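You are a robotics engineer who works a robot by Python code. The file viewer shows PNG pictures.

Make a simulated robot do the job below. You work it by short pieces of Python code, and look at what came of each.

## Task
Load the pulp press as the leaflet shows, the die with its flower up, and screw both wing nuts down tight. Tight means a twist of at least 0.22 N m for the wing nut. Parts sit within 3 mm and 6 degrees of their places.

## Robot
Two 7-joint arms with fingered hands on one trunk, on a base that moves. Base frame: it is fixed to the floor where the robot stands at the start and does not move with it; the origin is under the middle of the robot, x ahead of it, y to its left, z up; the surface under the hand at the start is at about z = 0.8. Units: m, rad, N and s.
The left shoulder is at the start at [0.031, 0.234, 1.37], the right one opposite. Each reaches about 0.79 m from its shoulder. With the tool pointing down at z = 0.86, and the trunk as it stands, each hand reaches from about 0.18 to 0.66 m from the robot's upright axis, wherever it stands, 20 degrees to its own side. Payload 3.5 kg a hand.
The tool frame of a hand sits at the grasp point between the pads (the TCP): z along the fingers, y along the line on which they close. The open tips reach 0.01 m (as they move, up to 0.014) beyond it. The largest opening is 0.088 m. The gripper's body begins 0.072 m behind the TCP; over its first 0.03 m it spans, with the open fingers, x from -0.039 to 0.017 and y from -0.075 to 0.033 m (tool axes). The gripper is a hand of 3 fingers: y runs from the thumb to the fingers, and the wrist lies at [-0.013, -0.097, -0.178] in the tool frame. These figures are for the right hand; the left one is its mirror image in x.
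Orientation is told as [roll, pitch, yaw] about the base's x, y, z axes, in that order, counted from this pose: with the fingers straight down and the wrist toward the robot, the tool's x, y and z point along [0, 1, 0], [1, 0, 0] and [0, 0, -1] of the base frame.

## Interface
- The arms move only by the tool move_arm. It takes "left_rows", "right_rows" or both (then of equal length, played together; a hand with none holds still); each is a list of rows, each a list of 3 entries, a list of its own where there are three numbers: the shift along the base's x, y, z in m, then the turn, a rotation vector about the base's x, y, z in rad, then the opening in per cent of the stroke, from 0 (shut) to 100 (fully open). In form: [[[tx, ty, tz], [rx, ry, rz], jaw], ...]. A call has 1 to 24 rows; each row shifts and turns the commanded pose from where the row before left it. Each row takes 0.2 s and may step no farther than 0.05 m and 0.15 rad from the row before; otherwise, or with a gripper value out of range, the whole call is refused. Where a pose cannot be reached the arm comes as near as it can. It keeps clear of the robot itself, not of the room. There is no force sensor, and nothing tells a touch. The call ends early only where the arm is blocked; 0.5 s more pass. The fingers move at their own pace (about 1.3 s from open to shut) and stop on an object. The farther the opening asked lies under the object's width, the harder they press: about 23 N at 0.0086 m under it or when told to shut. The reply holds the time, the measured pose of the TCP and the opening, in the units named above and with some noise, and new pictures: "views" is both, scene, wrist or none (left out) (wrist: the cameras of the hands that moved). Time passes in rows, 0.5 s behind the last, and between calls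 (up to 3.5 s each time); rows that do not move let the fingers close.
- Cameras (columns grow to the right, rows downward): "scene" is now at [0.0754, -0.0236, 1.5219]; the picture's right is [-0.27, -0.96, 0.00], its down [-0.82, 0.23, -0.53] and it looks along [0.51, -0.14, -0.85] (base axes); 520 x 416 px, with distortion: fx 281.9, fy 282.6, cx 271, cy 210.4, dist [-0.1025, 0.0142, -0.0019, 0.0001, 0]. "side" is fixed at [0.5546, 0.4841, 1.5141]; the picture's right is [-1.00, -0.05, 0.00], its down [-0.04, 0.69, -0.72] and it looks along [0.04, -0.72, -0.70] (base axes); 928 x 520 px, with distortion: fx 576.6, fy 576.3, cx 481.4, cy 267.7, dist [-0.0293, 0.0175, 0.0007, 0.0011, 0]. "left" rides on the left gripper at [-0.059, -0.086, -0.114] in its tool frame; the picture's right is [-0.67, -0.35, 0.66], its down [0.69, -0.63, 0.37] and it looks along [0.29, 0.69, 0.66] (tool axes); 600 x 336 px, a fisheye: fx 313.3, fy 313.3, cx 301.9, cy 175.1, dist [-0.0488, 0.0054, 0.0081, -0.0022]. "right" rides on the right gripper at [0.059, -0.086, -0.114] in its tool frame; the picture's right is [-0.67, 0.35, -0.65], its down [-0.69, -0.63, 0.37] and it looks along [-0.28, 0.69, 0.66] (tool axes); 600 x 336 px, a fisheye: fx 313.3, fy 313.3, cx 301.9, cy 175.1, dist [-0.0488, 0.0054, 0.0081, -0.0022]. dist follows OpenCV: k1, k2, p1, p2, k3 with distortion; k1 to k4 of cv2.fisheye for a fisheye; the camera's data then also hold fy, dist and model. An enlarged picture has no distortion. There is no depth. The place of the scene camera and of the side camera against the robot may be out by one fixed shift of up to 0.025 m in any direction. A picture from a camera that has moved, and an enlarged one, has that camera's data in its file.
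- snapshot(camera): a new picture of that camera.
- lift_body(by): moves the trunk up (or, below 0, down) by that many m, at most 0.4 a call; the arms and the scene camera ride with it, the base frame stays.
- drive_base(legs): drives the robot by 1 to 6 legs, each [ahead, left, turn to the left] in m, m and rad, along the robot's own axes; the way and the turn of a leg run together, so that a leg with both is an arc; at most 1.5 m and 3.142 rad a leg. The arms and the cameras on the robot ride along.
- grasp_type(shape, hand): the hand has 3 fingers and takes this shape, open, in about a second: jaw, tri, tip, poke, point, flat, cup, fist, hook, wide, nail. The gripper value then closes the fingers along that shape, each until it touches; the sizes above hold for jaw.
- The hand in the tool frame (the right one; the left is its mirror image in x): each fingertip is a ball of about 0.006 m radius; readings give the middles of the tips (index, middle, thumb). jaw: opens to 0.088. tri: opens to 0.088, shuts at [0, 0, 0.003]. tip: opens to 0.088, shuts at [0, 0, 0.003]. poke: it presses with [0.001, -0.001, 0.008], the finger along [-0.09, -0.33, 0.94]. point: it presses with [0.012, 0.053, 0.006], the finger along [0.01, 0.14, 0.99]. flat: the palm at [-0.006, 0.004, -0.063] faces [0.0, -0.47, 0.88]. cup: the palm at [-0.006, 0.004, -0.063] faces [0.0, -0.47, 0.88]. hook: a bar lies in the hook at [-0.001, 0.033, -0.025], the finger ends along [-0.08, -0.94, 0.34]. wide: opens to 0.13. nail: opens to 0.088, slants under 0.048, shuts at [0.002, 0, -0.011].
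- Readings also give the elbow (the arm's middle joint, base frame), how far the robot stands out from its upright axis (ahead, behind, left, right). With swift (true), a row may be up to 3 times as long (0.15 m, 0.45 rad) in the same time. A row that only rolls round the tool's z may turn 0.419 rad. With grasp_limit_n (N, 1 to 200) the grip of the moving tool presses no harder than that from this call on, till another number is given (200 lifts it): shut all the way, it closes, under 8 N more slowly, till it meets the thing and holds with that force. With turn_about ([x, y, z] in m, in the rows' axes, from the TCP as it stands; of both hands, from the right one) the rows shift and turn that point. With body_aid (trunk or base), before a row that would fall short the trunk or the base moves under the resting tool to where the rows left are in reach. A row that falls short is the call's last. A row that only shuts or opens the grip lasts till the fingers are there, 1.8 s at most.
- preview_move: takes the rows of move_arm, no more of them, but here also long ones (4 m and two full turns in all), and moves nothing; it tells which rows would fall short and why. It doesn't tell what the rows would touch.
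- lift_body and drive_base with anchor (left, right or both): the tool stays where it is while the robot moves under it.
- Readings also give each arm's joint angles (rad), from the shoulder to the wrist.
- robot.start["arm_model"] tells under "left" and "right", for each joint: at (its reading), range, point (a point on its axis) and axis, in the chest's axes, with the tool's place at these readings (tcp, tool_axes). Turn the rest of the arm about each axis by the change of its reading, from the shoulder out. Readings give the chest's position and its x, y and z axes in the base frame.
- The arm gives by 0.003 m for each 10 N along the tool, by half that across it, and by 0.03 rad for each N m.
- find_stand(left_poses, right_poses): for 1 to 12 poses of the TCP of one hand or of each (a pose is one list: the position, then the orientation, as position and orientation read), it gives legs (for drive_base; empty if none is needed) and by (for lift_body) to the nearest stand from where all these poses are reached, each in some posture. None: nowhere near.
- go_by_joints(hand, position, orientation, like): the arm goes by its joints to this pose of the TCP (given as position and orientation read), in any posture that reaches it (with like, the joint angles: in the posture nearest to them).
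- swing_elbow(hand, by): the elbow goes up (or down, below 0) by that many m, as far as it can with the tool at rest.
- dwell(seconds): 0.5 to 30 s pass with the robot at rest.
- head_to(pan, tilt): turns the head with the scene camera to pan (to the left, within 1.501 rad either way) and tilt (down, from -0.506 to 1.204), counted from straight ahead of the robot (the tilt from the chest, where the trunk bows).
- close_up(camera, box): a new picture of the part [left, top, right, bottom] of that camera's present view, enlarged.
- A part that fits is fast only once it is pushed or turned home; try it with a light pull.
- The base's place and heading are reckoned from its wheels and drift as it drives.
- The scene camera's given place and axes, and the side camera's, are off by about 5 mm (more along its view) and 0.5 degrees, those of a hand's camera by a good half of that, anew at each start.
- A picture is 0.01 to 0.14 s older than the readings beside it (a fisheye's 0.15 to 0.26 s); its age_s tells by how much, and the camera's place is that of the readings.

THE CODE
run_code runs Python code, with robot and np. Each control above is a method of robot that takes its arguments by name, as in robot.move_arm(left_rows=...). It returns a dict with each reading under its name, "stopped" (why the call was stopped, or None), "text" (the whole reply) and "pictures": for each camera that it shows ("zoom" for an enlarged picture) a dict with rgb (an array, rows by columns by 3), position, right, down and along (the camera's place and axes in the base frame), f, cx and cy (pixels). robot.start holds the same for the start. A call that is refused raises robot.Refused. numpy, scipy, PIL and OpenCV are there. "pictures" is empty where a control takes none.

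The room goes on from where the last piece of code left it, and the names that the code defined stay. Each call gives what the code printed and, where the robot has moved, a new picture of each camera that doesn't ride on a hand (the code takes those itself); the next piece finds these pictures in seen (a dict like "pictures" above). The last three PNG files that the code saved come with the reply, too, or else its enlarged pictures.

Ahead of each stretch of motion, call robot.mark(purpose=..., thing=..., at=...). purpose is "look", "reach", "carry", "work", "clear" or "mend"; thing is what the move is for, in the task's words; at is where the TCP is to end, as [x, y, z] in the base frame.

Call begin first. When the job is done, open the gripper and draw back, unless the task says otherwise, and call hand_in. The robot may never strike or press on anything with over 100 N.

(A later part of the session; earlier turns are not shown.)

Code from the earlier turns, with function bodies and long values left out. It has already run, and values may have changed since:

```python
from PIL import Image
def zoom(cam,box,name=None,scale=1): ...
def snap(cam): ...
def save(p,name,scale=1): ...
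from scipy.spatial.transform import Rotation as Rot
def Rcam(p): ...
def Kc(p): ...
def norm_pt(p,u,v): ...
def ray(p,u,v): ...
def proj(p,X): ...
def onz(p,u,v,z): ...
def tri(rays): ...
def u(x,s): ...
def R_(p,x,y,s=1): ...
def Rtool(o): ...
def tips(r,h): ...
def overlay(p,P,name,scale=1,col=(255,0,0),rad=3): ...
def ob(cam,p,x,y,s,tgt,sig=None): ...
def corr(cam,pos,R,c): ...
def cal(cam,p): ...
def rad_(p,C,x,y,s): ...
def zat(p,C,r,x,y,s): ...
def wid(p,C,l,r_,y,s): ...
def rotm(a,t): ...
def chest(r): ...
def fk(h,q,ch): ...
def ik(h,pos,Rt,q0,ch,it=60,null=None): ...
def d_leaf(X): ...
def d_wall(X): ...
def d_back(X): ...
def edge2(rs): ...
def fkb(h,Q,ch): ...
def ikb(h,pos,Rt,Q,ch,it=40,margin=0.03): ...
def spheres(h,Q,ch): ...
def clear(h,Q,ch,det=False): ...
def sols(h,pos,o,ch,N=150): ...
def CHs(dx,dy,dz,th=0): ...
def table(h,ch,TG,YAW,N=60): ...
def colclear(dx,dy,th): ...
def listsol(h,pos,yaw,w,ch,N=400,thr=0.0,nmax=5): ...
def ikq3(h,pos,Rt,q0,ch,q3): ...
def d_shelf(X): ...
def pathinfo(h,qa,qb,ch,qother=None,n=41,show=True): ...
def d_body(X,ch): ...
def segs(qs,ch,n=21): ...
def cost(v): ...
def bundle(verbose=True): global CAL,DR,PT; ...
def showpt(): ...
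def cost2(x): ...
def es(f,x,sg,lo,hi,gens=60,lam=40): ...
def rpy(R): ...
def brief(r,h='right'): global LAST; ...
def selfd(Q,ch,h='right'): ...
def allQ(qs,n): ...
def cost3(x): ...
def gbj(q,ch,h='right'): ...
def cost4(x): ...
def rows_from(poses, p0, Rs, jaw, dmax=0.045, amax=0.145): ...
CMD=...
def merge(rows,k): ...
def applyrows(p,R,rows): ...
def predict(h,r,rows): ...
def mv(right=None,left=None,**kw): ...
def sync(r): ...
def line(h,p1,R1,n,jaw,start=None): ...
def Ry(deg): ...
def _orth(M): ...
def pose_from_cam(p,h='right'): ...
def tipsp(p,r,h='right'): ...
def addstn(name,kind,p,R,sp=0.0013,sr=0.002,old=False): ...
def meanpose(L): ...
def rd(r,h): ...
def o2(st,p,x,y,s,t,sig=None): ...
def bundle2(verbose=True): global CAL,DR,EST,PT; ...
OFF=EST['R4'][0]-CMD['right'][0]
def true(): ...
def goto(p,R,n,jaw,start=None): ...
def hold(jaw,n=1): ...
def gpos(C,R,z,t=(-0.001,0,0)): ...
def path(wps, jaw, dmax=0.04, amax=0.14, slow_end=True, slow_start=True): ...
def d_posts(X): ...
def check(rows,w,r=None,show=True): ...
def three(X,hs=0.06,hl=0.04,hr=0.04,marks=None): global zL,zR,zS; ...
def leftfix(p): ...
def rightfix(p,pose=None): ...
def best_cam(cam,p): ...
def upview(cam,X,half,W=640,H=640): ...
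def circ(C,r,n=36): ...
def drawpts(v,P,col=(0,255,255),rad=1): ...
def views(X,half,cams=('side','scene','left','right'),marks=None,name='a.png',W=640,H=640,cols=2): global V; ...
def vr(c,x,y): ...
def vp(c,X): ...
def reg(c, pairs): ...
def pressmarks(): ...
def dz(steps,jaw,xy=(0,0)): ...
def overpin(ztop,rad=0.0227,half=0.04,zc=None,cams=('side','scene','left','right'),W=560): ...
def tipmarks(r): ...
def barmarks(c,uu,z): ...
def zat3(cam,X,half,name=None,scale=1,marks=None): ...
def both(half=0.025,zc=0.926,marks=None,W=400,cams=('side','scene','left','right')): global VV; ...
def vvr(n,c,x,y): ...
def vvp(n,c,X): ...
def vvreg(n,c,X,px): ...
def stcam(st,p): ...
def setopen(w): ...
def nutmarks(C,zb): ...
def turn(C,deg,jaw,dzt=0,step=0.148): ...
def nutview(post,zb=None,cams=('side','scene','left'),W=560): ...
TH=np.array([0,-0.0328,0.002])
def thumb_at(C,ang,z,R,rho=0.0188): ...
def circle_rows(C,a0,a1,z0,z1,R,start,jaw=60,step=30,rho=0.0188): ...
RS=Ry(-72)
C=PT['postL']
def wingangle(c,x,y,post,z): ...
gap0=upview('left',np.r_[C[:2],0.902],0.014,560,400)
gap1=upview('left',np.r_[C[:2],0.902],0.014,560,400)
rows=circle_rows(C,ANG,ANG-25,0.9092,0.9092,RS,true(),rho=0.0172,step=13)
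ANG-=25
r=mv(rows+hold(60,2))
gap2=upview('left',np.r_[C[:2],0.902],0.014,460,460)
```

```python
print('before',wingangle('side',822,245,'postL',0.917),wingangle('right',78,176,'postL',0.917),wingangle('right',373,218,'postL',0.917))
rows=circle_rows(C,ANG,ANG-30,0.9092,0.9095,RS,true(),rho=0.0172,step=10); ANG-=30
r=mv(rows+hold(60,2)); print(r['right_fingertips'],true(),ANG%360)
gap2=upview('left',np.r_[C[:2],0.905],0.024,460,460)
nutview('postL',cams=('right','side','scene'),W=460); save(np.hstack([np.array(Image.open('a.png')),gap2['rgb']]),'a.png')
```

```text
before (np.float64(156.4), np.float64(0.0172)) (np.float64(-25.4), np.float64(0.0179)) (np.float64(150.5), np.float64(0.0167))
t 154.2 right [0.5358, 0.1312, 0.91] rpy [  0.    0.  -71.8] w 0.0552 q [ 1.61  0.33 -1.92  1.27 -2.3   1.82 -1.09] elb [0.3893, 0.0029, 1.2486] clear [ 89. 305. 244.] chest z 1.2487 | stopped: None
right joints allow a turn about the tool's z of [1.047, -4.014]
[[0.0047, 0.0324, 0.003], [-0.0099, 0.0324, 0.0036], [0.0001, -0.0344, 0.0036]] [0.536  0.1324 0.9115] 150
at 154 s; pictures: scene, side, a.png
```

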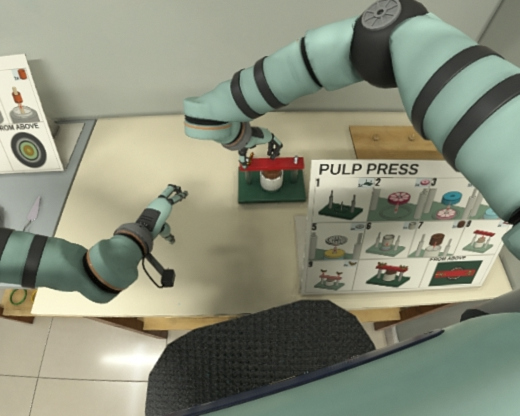

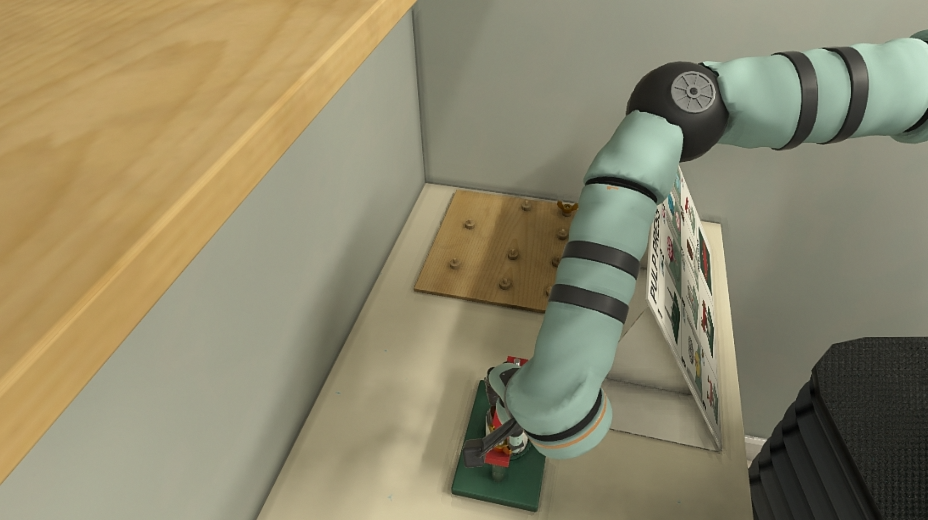

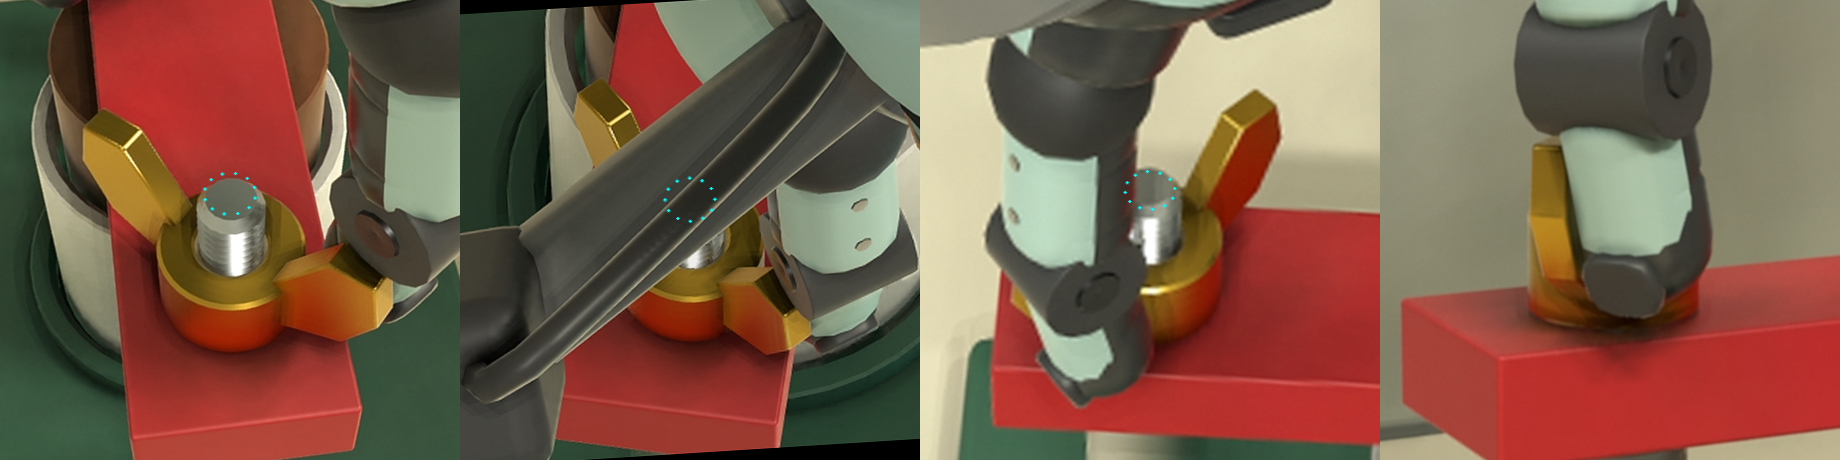

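```python
import inspect
print(ANG, true(), CMD)
```

```text
-1290 [0.536  0.1324 0.9115] {'right': (array([0.5358, 0.1318, 0.9128]), array([[ 0.9511,  0.309 , -0.    ],
       [ 0.309 , -0.9511,  0.    ],
       [ 0.    ,  0.    , -1.    ]])), 'left': (array([0.43, 0.32, 0.9 ]), array([[ 0.4226,  0.8214,  0.383 ],
       [ 0.9063, -0.383 , -0.1786],
       [-0.    ,  0.4226, -0.9063]]))}
at 154 s; pictures: none, as the robot has not moved
```

```python
C=PT['postL']
views(np.r_[C[:2],0.909],0.032)
print(LAST['right_position'],CMD['right'][0],LAST['right_fingertips'],TH)
```

```text
[0.5358, 0.1312, 0.91] [0.5358 0.1318 0.9128] [[0.0047, 0.0324, 0.003], [-0.0099, 0.0324, 0.0036], [0.0001, -0.0344, 0.0036]] [ 0.     -0.0328  0.002 ]
at 154 s; pictures: a.png
```

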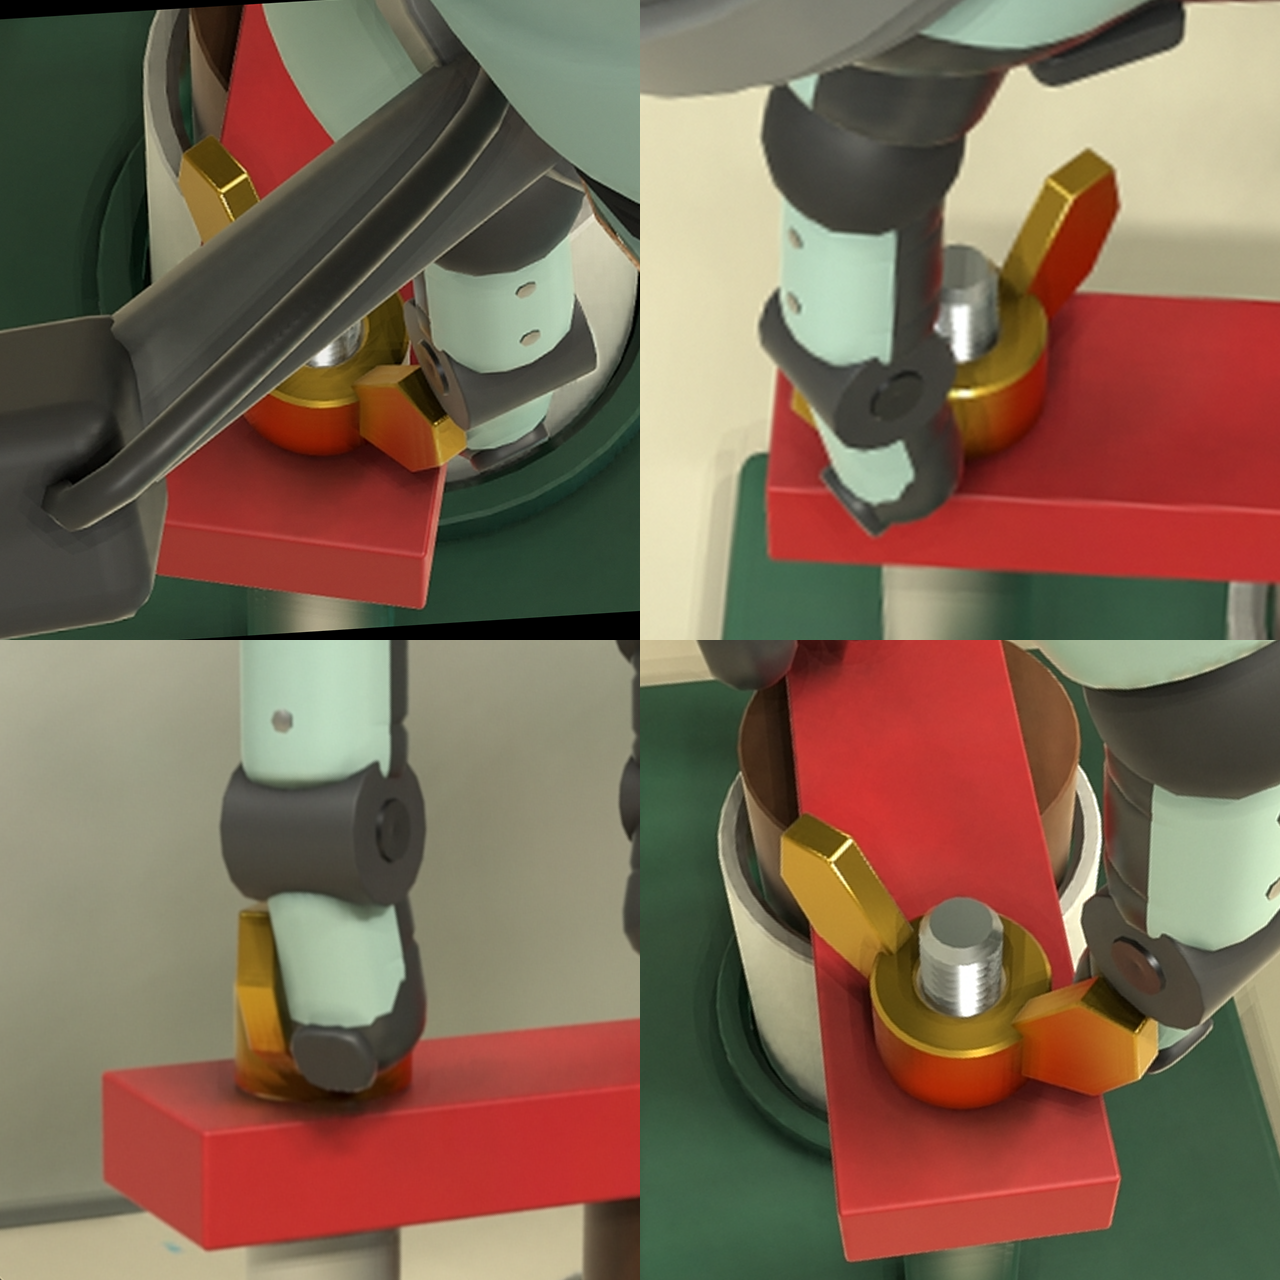

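```python
for c,x,y in (('side',214,163),('scene',1078,175),('right',817,838)): print(c,wingangle(c,x,y,'postL',0.917))
print(thumb_at(C,ANG,0.9095,RS,0.0172),true())
```

```text
side (np.float64(-52.8), np.float64(0.0171))
scene (np.float64(-50.2), np.float64(0.017))
right (np.float64(-50.2), np.float64(0.0168))
[0.536  0.1324 0.9115] [0.536  0.1324 0.9115]
at 154 s; pictures: none, as the robot has not moved
```

```python
robot.mark(purpose='work',thing='wing nut',at=thumb_at(C,ANG-30,0.9092,RS,0.0172).tolist())
rows=circle_rows(C,ANG,ANG-30,0.9095,0.9092,RS,true(),rho=0.0172,step=10); ANG-=30
r=mv(rows+hold(60,1))
print(CMD['right'][0],r['right_fingertips'])
views(np.r_[C[:2],0.909],0.032)
```

```text
t 155.4 right [0.5428, 0.1365, 0.9086] rpy [  0.    0.1 -71.6] w 0.0515 q [ 1.61  0.3  -1.92  1.22 -2.29  1.82 -1.12] elb [0.384, 0.009, 1.243] clear [ 90. 303. 238.] chest z 1.2476 | stopped: None
right joints allow a turn about the tool's z of [0.873, -3.84]
[0.5421 0.1381 0.9125] [[0.0047, 0.0324, 0.003], [-0.0099, 0.0324, 0.0036], [-0.0016, -0.0334, 0.0015]]
at 155 s; pictures: scene, side, a.png
```

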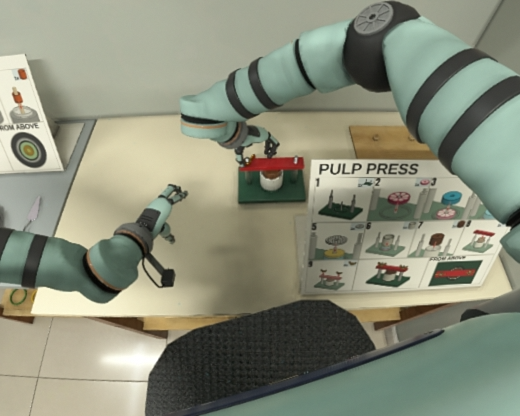

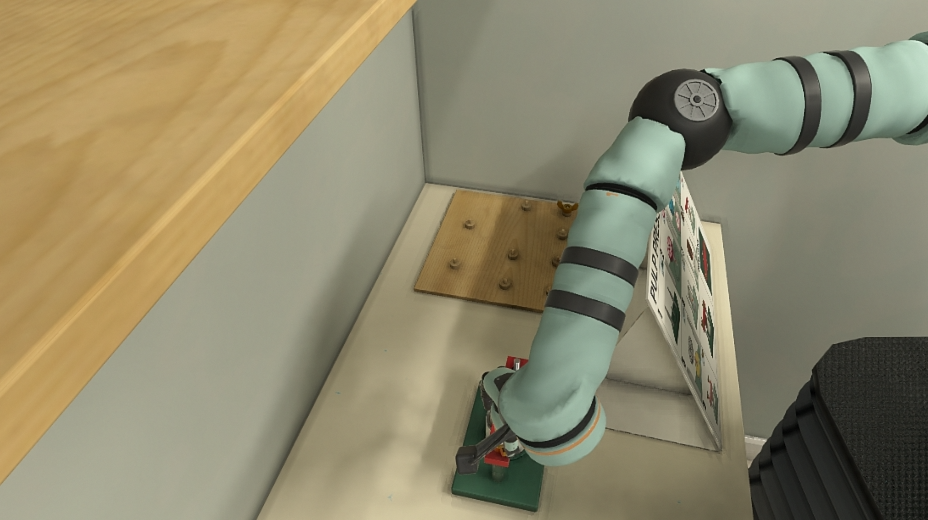

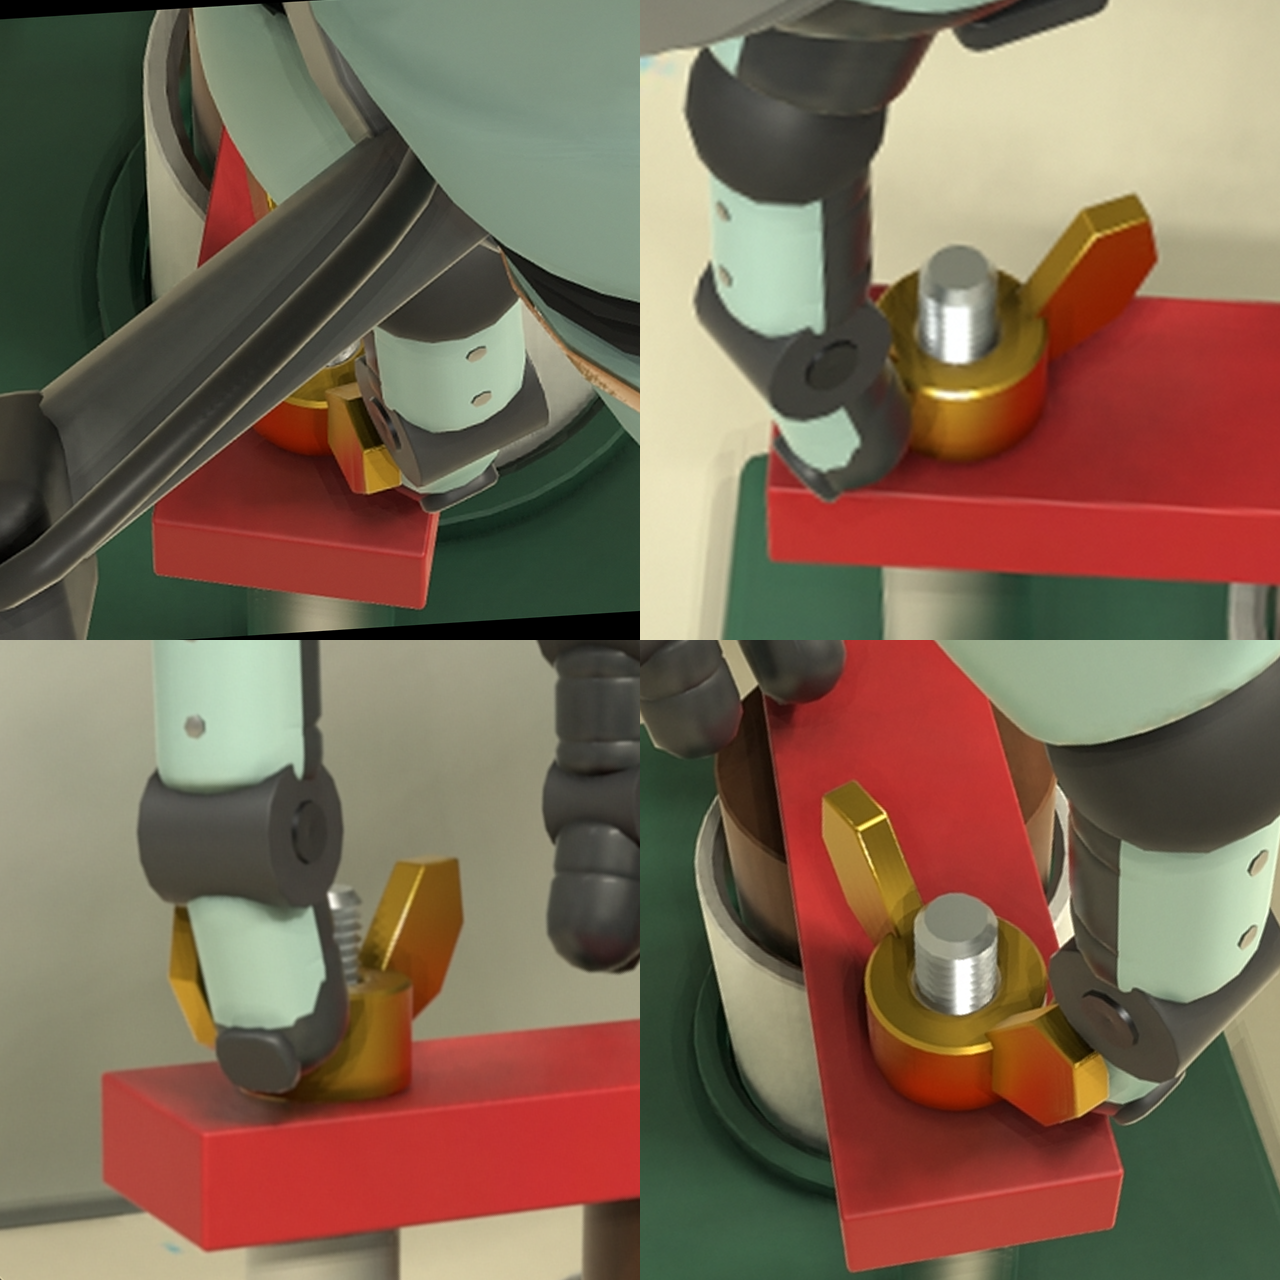

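```python
for c,x,y in (('scene',1113,212),('right',855,803)): print(c,wingangle(c,x,y,'postL',0.917))
print(r['text'])
for c in V: print(c,vp(c,PT['postL']))
```

```text
scene (np.float64(-70.5), np.float64(0.017))
right (np.float64(-72.7), np.float64(0.0175))
clock: 155.4
left_position: [0.4296, 0.3215, 0.9017]
left_orientation: [0.001, -0.434, -0.436]
left_grip_width: 0.0876
left_shape: jaw
left_fingertips: [[-0.0049, 0.049, 0.0029], [0.0092, 0.0504, 0.0023], [-0.0005, -0.0495, 0.0008]]
left_joint angles: [1.274, 0.911, -2.018, 2.155, -0.08, -1.244, 2.403]
left_elbow: [0.2908, 0.6229, 1.2083]
right_position: [0.5428, 0.1365, 0.9086]
right_orientation: [0.0, 0.001, -1.25]
right_grip_width: 0.0515
right_shape: jaw
right_fingertips: [[0.0047, 0.0324, 0.003], [-0.0099, 0.0324, 0.0036], [-0.0016, -0.0334, 0.0015]]
right_joint angles: [1.607, 0.305, -1.915, 1.215, -2.288, 1.815, -1.115]
right_elbow: [0.384, 0.009, 1.243]
right joints allow a turn about the tool's z of: [0.873, -3.84]
trunk travel left (down, up): [-0.323, 0.132]
robot x, y, heading: [0.0267, 0.2004, 0.058]
stands out: [0.558, 0.249, 0.483, 0.3]
chest position: [0.0155, 0.1967, 1.2476]
chest axes: [[0.997, 0.0593, -0.0499], [-0.0594, 0.9982, -0.0004], [0.0498, 0.0033, 0.9988]]
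head pan, tilt: [-0.271, 1.007]
side [319.5    282.5036]
scene [959.5    271.2761]
left [319.5    886.0131]
right [959.5    912.2798]
at 155 s; pictures: none, as the robot has not moved
```

```python
rs=[robot.snapshot(camera='right') for i in range(8)]
print(rs[0].keys())
for s in rs: print(s.get('clock'),s.get('right_position'),s.get('right_orientation'),s.get('right_joint angles'),s.get('right_fingertips'),np.round(s['pictures']['right']['position'],4))
```

```text
dict_keys(['stopped', 'text', 'taken', 'pictures'])
None None None None None [0.5704 0.2351 1.0246]
None None None None None [0.5704 0.2351 1.0246]
None None None None None [0.5704 0.2351 1.0246]
None None None None None [0.5704 0.2351 1.0246]
None None None None None [0.5704 0.2351 1.0246]
None None None None None [0.5704 0.2351 1.0246]
None None None None None [0.5704 0.2351 1.0246]
None None None None None [0.5704 0.2351 1.0246]
at 155 s; pictures: none, as the robot has not moved
```

```python
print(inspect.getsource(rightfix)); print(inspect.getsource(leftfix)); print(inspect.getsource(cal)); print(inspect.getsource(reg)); print(OFF)
q=np.array(r['right_joint angles']); p,R,_,_=fk('right',q,chest(r)); print(p,CMD['right'][0],np.degrees(Rot.from_matrix(R@CMD['right'][1].T).as_rotvec()))
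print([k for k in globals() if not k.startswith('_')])
```

```text
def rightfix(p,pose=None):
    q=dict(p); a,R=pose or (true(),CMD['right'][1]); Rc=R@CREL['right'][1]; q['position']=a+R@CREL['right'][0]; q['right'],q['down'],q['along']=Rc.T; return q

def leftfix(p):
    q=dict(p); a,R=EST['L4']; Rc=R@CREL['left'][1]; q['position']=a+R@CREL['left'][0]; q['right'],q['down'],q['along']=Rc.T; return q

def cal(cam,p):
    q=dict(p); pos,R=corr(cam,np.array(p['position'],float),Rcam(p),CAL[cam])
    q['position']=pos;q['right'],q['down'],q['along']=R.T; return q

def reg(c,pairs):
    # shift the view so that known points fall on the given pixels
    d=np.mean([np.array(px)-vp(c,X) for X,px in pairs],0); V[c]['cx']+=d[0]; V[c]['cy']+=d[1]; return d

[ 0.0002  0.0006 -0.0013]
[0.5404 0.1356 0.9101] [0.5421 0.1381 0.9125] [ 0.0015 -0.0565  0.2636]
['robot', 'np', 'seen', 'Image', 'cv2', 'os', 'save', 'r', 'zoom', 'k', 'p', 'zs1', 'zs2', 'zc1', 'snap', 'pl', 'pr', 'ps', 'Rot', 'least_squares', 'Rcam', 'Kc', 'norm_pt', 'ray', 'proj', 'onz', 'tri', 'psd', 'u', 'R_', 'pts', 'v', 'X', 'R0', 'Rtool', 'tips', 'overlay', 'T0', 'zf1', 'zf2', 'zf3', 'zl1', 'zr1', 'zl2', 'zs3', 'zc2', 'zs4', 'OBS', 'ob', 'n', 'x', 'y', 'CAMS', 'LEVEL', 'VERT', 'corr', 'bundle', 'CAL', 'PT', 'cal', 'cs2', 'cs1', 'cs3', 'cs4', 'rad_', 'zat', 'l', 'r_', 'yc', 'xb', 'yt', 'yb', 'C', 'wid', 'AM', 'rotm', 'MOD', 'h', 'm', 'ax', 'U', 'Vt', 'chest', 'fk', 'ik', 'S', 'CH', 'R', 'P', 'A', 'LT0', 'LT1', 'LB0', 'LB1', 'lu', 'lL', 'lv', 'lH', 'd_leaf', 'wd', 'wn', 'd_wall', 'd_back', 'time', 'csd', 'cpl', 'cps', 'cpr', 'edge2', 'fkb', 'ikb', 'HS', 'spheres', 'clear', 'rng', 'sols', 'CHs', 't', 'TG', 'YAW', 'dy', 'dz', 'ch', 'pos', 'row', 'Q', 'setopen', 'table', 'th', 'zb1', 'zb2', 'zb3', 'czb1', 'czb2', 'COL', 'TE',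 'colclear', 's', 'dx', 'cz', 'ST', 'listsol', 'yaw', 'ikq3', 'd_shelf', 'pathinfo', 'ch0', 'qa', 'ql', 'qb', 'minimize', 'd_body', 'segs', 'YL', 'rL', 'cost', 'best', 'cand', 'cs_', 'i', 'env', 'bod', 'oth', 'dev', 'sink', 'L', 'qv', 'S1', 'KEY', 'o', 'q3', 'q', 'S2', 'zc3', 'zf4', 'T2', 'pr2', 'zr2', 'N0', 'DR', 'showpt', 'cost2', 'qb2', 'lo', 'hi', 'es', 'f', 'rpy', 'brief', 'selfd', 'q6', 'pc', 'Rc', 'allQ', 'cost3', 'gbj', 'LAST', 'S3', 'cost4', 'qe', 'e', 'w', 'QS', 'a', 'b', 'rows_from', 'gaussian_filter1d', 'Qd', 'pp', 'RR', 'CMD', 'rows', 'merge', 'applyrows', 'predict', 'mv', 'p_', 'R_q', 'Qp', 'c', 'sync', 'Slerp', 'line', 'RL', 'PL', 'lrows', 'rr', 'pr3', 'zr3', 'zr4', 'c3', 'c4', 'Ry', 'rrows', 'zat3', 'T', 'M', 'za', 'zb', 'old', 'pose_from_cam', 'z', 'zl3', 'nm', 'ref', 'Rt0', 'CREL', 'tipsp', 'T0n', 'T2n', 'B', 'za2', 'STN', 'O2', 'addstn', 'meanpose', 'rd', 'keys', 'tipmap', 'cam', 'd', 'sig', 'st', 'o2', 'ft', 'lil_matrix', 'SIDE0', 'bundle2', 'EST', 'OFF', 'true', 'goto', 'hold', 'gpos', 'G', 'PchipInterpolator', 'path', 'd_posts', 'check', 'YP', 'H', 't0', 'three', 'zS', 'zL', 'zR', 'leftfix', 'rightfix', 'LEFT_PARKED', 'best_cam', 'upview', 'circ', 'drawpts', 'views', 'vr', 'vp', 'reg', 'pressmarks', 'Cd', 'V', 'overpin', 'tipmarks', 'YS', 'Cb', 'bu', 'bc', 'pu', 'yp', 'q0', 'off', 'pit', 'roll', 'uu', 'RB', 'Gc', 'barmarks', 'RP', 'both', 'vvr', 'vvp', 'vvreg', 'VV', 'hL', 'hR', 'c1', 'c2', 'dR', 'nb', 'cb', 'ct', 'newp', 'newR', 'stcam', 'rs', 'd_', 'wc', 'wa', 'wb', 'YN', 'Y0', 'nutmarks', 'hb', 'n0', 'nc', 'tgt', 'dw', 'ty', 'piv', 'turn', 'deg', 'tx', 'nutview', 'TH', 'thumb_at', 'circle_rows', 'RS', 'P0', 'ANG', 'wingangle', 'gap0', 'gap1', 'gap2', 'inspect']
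at 155 s; pictures: none, as the robot has not moved
```

```python
robot.mark(purpose='work',thing='wing nut',at=thumb_at(C,ANG-30,0.9092,RS,0.0172).tolist())
rows=circle_rows(C,ANG,ANG-30,0.9092,0.9092,RS,true(),rho=0.0172,step=10); ANG-=30
r=mv(rows+hold(60,1),grasp_limit_n=200)
print(CMD['right'][0],r['right_fingertips'])
q=np.array(r['right_joint angles']); p,R,_,_=fk('right',q,chest(r)); print(p-CMD['right'][0],np.degrees(Rot.from_matrix(R@CMD['right'][1].T).as_rotvec()))
views(np.r_[C[:2],0.909],0.032)
```

```text
t 156.7 right [0.5493, 0.1391, 0.9092] rpy [ -0.1   0.1 -71.5] w 0.0538 q [ 1.61  0.28 -1.92  1.16 -2.28  1.81 -1.15] elb [0.3851, 0.0161, 1.2431] clear [ 93. 304. 234.] chest z 1.2478 | stopped: None
right joints allow a turn about the tool's z of [0.698, -3.665]
[0.5507 0.1404 0.9125] [[0.0047, 0.0324, 0.003], [-0.0099, 0.0324, 0.0036], [-0.0031, -0.034, 0.0021]]
[-0.0041  0.0003 -0.0009] [-0.0014  0.0127  0.6445]
at 157 s; pictures: scene, side, a.png
```

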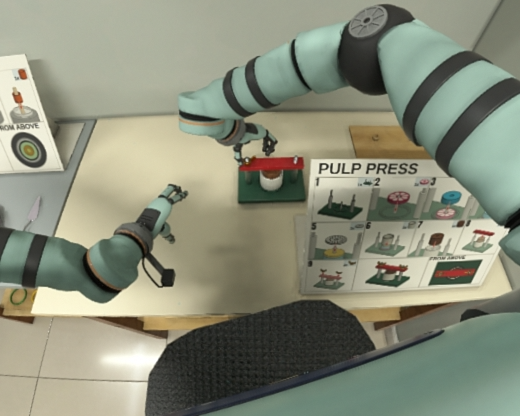

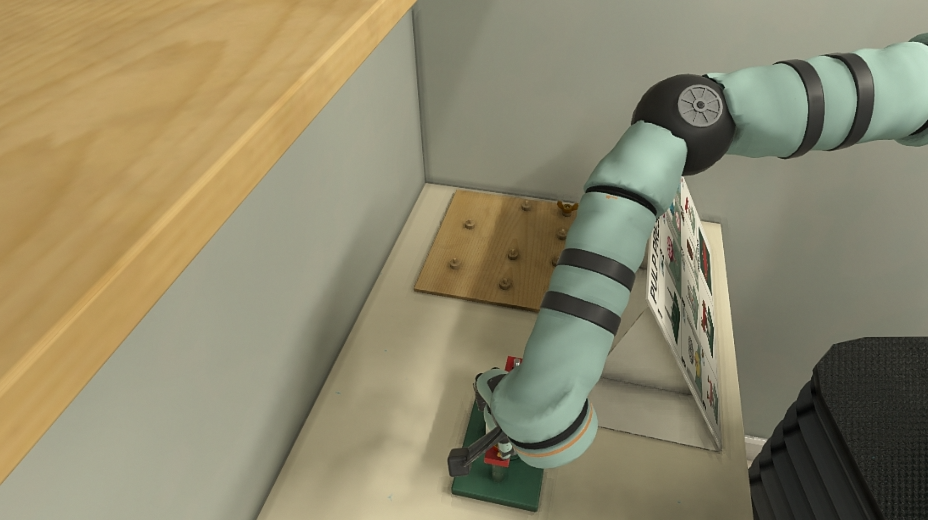

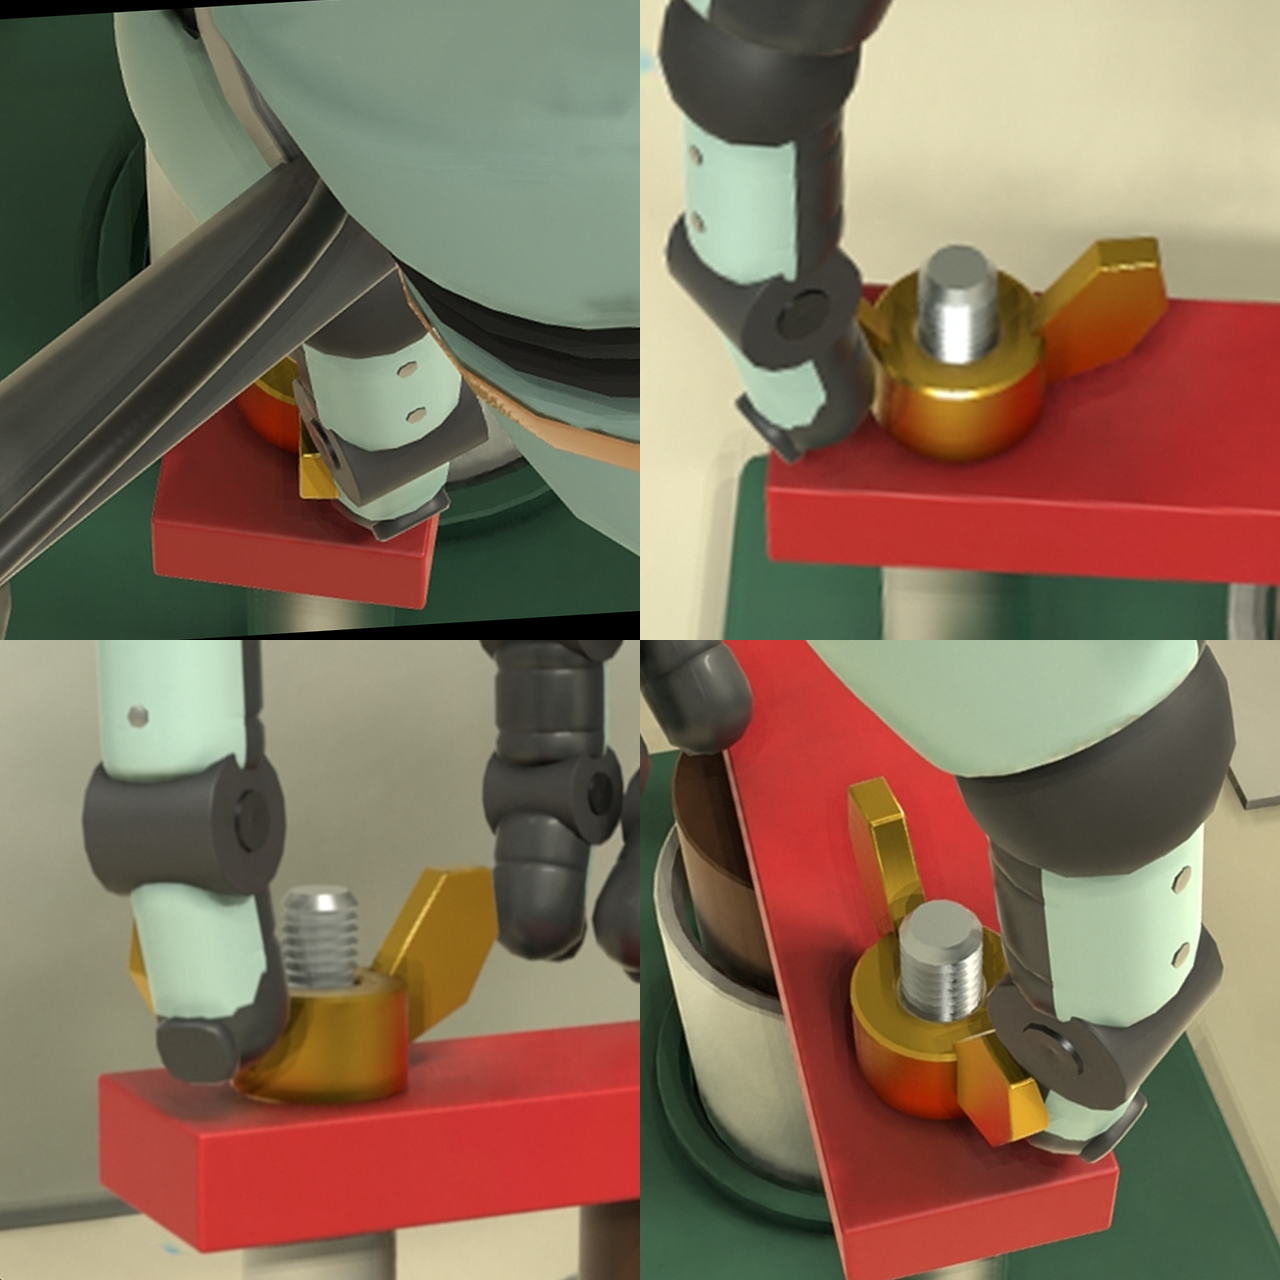

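```python
print('scene',wingangle('scene',1128,252,'postL',0.917)); d=reg('right',[(PT['postL'],(941,927))]); print(d,wingangle('right',875,800,'postL',0.917))
robot.mark(purpose='work',thing='wing nut',at=thumb_at(C,ANG-30,0.9092,RS,0.0172).tolist())
rows=circle_rows(C,ANG,ANG-30,0.9092,0.9092,RS,true(),rho=0.0172,step=10); ANG-=30
r=mv(rows+hold(60,1))
def give(r):
    q=np.array(r['right_joint angles']); p,R,_,_=fk('right',q,chest(r)); print('tips',r['right_fingertips'],'fk-cmd',(1000*(p-CMD['right'][0])).round(1),np.degrees(Rot.from_matrix(R@CMD['right'][1].T).as_rotvec()).round(2),'read-cmd',(1000*(np.array(r['right_position'])-CMD['right'][0])).round(1))
give(r)
views(np.r_[C[:2],0.909],0.032)
```

```text
scene (np.float64(-88.9), np.float64(0.0168))
[-18.5     16.3869] (np.float64(-92.5), np.float64(0.0182))
t 158.0 right [0.5572, 0.1381, 0.909] rpy [ -0.1   0.2 -71.3] w 0.0544 q [ 1.6   0.28 -1.92  1.12 -2.27  1.8  -1.18] elb [0.3829, 0.0144, 1.2395] clear [ 95. 304. 225.] chest z 1.2488 | stopped: None
right joints allow a turn about the tool's z of [0.698, -3.491]
tips [[0.0047, 0.0324, 0.003], [-0.0099, 0.0324, 0.0036], [-0.0006, -0.036, 0.002]] fk-cmd [-4.6  1.1  0. ] [0.14 0.1  0.71] read-cmd [-2.1 -0.  -3.5]
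at 158 s; pictures: scene, side, a.png
```

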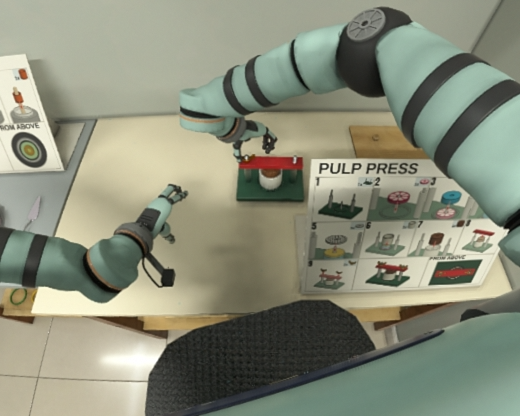

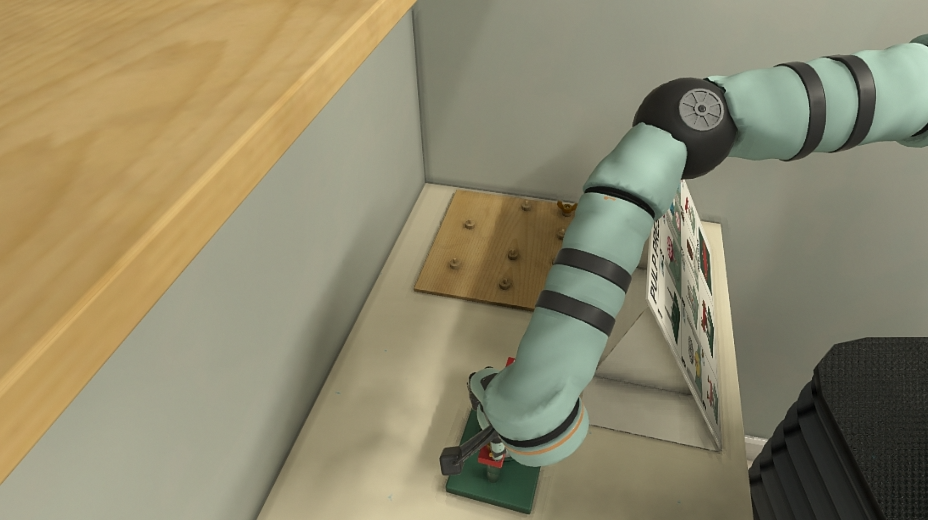

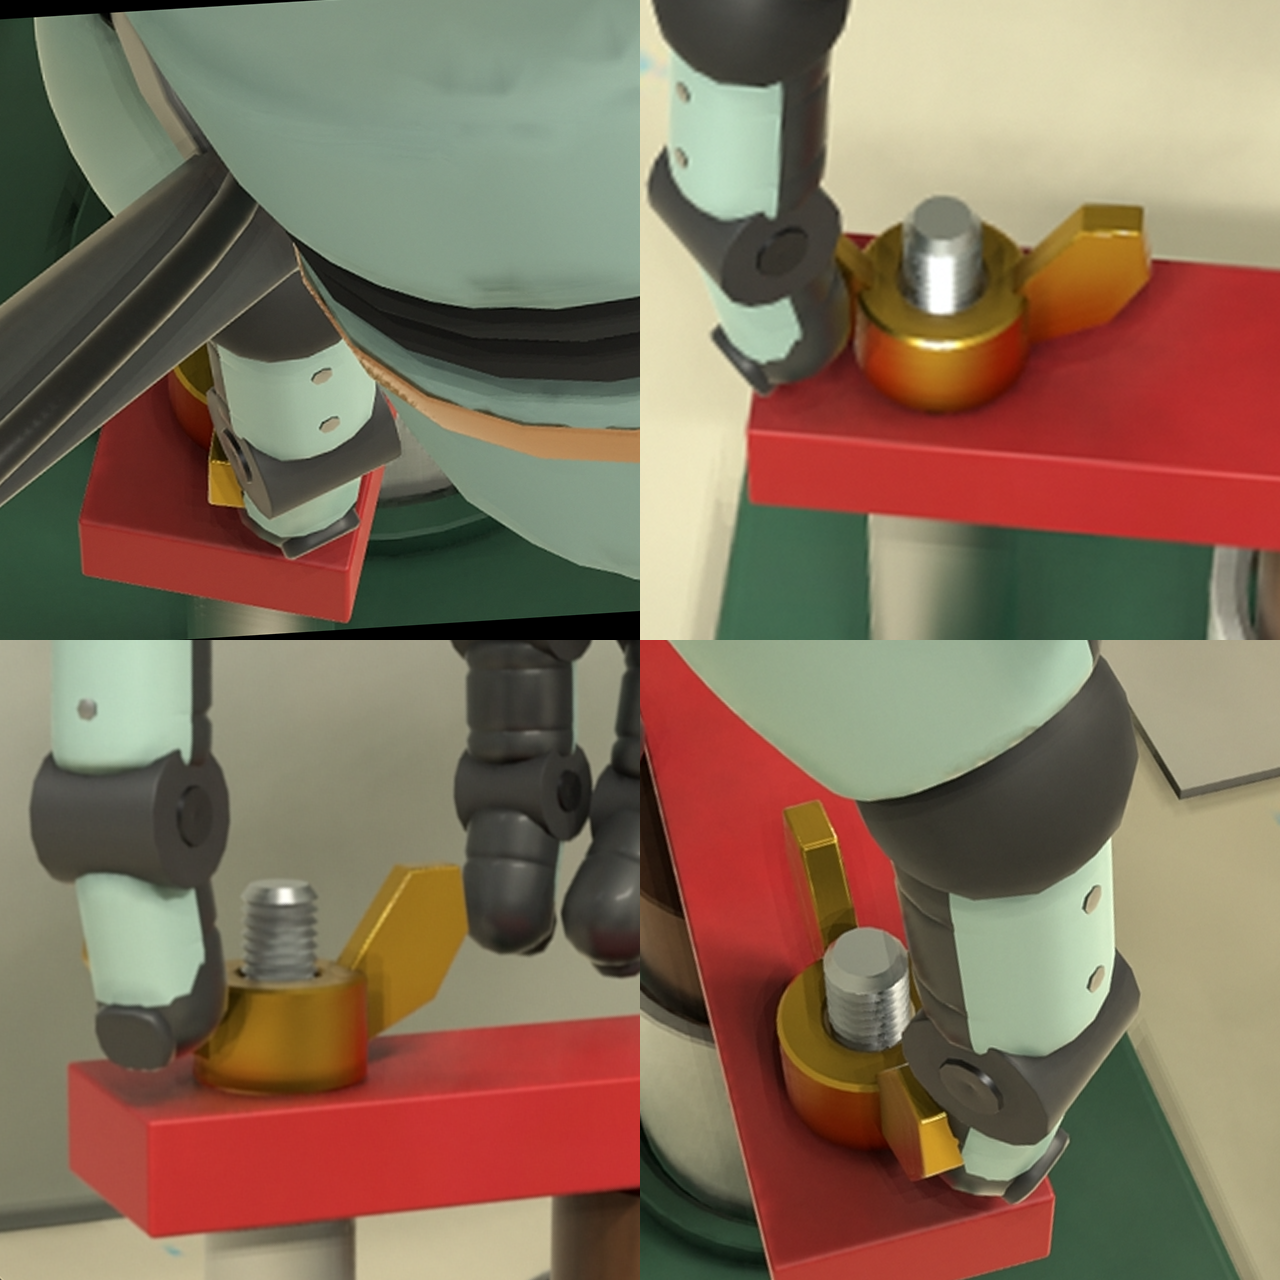

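```python
old_L=PT['postL'].copy(); old_R=PT['postR'].copy()
a0=tri([vr('scene',958,266),vr('left',321,889)]); a1=tri([vr('scene',943,217),vr('left',280,884)])
print(a0,a1)
VL=V
views(np.r_[PT['postR'][:2],0.909],0.032,cams=('scene','left','right','side'),marks=circ(PT['postR'],0.003,12))
```

```text
(array([0.5414, 0.1548, 0.9162]), array([0.0004, 0.0004])) (array([0.5481, 0.1555, 0.9159]), array([0.0005, 0.0005]))
at 158 s; pictures: a.png
```

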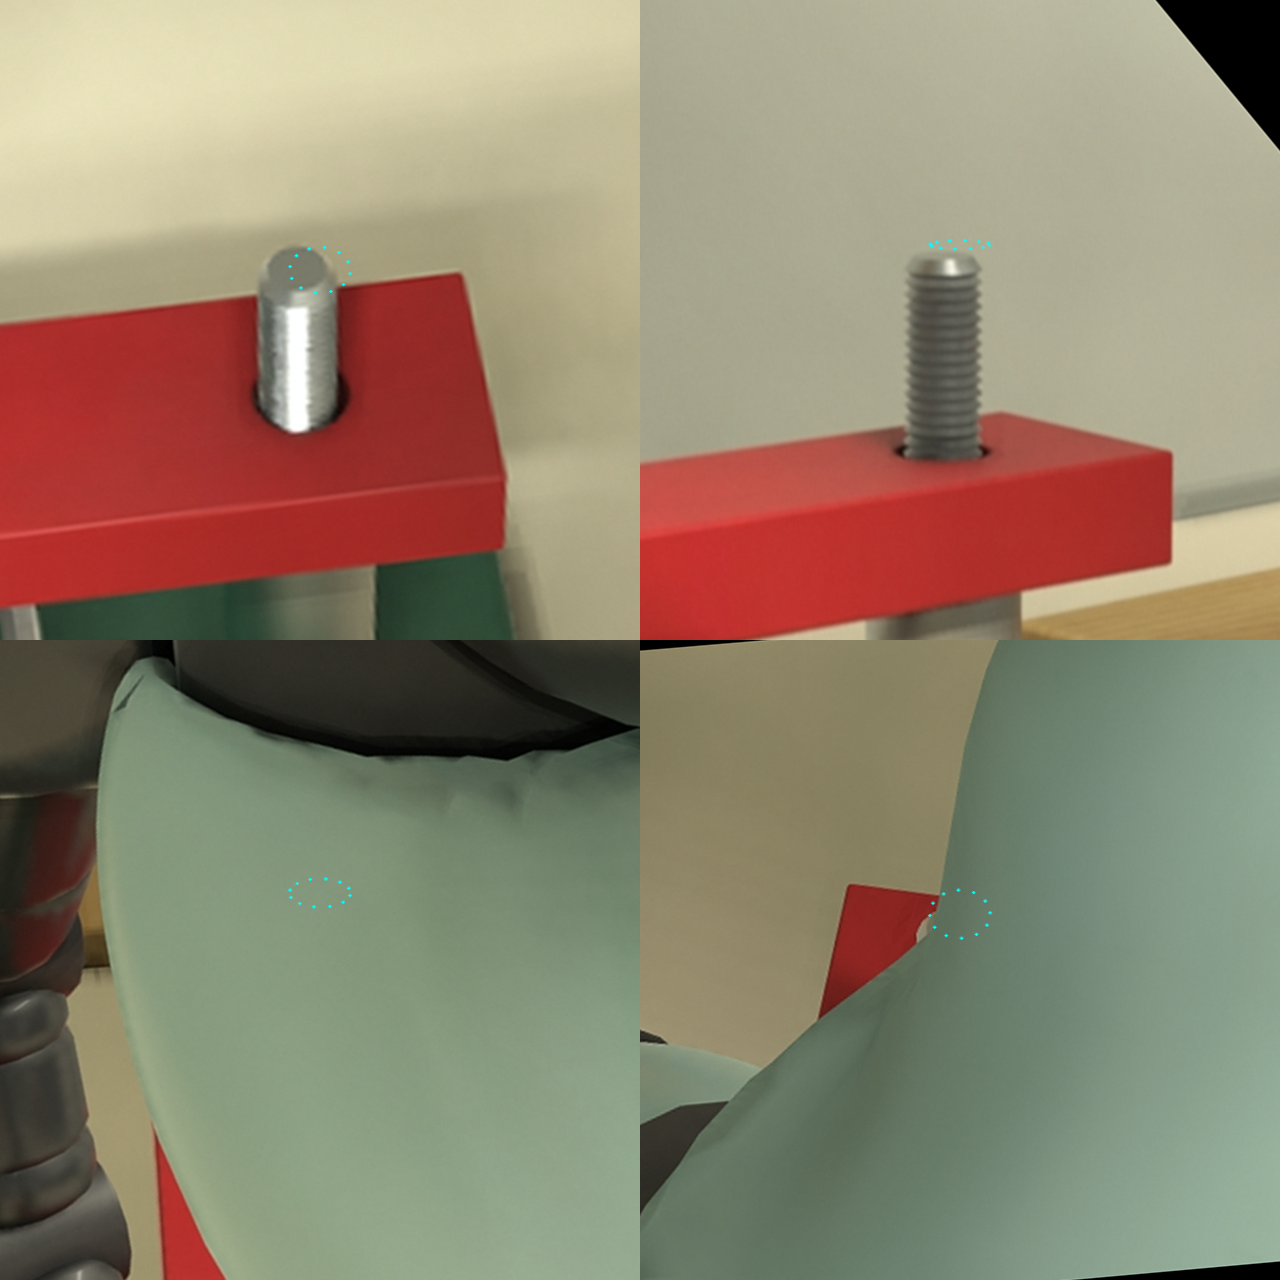

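```python
b1=tri([vr('scene',298,268),vr('left',944,254)]); print(b1)
VR_=V; V=VL
PT['postL']=old_L+(a1[0]-a0[0])*[1,1,0]; C=PT['postL']
PT['postR']=np.r_[b1[0][:2]-(a0[0]-old_L)[:2],old_R[2]]; print(PT['postL'],PT['postR'],np.linalg.norm(PT['postL']-PT['postR']),np.linalg.norm(old_L-old_R))
reg('scene',[(C,(943,217))]); print(wingangle('scene',1115,218,'postL',0.917))
reg('right',[(C,(864,953))]); print(wingangle('right',810,824,'postL',0.917))
YW=-38; G=gpos(C,Ry(YW),0.9083,(-0.003,0,0)); print(G,true())
mid=true()+[-0.012,0.003,-0.0005]
rows=path([(mid,-68),(G,YW)],60)
for i,row in enumerate(rows): row[2]=float(np.interp(i,[1,len(rows)-1],[60,42]))
Q=check(rows+turn(C,-40,0),0.04)
for (p,R),row in zip(applyrows(*CMD['right'],rows),rows):
    w=np.interp(row[2],[0,60],[0.0065,0.0326]); T=p+OFF+np.array([[0.005,w,0.003],[-0.009,w,0.003],[0,-w,0.003]])@R.T-C
    print(np.degrees(np.arctan2(T[:,1],T[:,0])).round(0),(1000*np.hypot(T[:,0],T[:,1])).round(1))
```

```text
(array([0.5237, 0.0463, 0.9158]), array([0.0004, 0.0004]))
[0.5475 0.1557 0.9165] [0.5231 0.0465 0.9166] 0.11187459791158141 0.11171815577883623
(np.float64(-98.0), np.float64(0.0172))
(np.float64(-100.4), np.float64(0.0177))
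[0.5493 0.1581 0.9083] [0.5595 0.1387 0.9112]
0 [0.544 0.141 0.912] [ 1.61  0.3  -1.92  1.21 -2.29  1.78 -1.15] [ 92. 304. 239.] post 3 left 111
1 [0.543 0.144 0.912] [ 1.62  0.33 -1.93  1.29 -2.33  1.72 -1.17] [ 88. 304. 237.] post 8 left 108
2 [0.543 0.148 0.911] [ 1.63  0.35 -1.94  1.35 -2.38  1.65 -1.2 ] [ 85. 304. 234.] post 12 left 97
3 [0.543 0.153 0.91 ] [ 1.63  0.37 -1.95  1.4  -2.42  1.58 -1.23] [ 81. 304. 232.] post 9 left 87
4 [0.545 0.159 0.91 ] [ 1.64  0.39 -1.96  1.45 -2.46  1.51 -1.27] [ 77. 304. 229.] post 5 left 78
5 [0.542 0.157 0.91 ] [ 1.63  0.36 -1.95  1.39 -2.41  1.59 -1.23] [ 83. 304. 234.] post 5 left 84
6 [0.539 0.156 0.91 ] [ 1.63  0.32 -1.94  1.34 -2.37  1.67 -1.19] [ 86. 304. 239.] post 5 left 91
7 [0.537 0.155 0.91 ] [ 1.62  0.29 -1.93  1.27 -2.33  1.74 -1.16] [ 90. 304. 245.] post 7 left 97
8 [0.534 0.155 0.91 ] [ 1.61  0.26 -1.91  1.2  -2.29  1.81 -1.12] [ 93. 304. 251.] post 9 left 96
9 [0.531 0.155 0.91 ] [ 1.6   0.24 -1.9   1.13 -2.25  1.87 -1.09] [ 94. 304. 240.] post 12 left 95
[-68. -85. 124.] [47.4 49.1 18.3]
[-62. -80. 133.] [43.  45.5 22.9]
[-53. -74. 138.] [36.6 39.1 23.8]
[-39. -65. 138.] [30.4 32.  24.6]
[-20. -52. 135.] [26.  25.5 25. ]
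at 158 s; pictures: none, as the robot has not moved
```

```python
robot.mark(purpose='reach',thing='wing nut',at=G.tolist())
r=mv(rows); give(r)
views(np.r_[C[:2],0.909],0.032,marks=np.vstack([circ(C,0.003,12),tipmarks(r)]))
```

```text
t 159.6 right [0.5486, 0.1557, 0.9067] rpy [  0.2  -0.1 -37.8] w 0.0381 q [ 1.63  0.39 -1.95  1.44 -2.48  1.53 -1.27] elb [0.3872, -0.01, 1.2604] clear [ 76. 304. 226.] chest z 1.2486 | stopped: None
right joints allow a turn about the tool's z of [1.222, -3.142]
tips [[0.0049, 0.0249, 0.003], [-0.0092, 0.0247, 0.0037], [0.0, -0.0249, 0.0025]] fk-cmd [-1.5 -0.6 -1.3] [ 0.12 -0.26  0.12] read-cmd [-0.5 -1.8 -2.9]
at 160 s; pictures: scene, side, a.png
```

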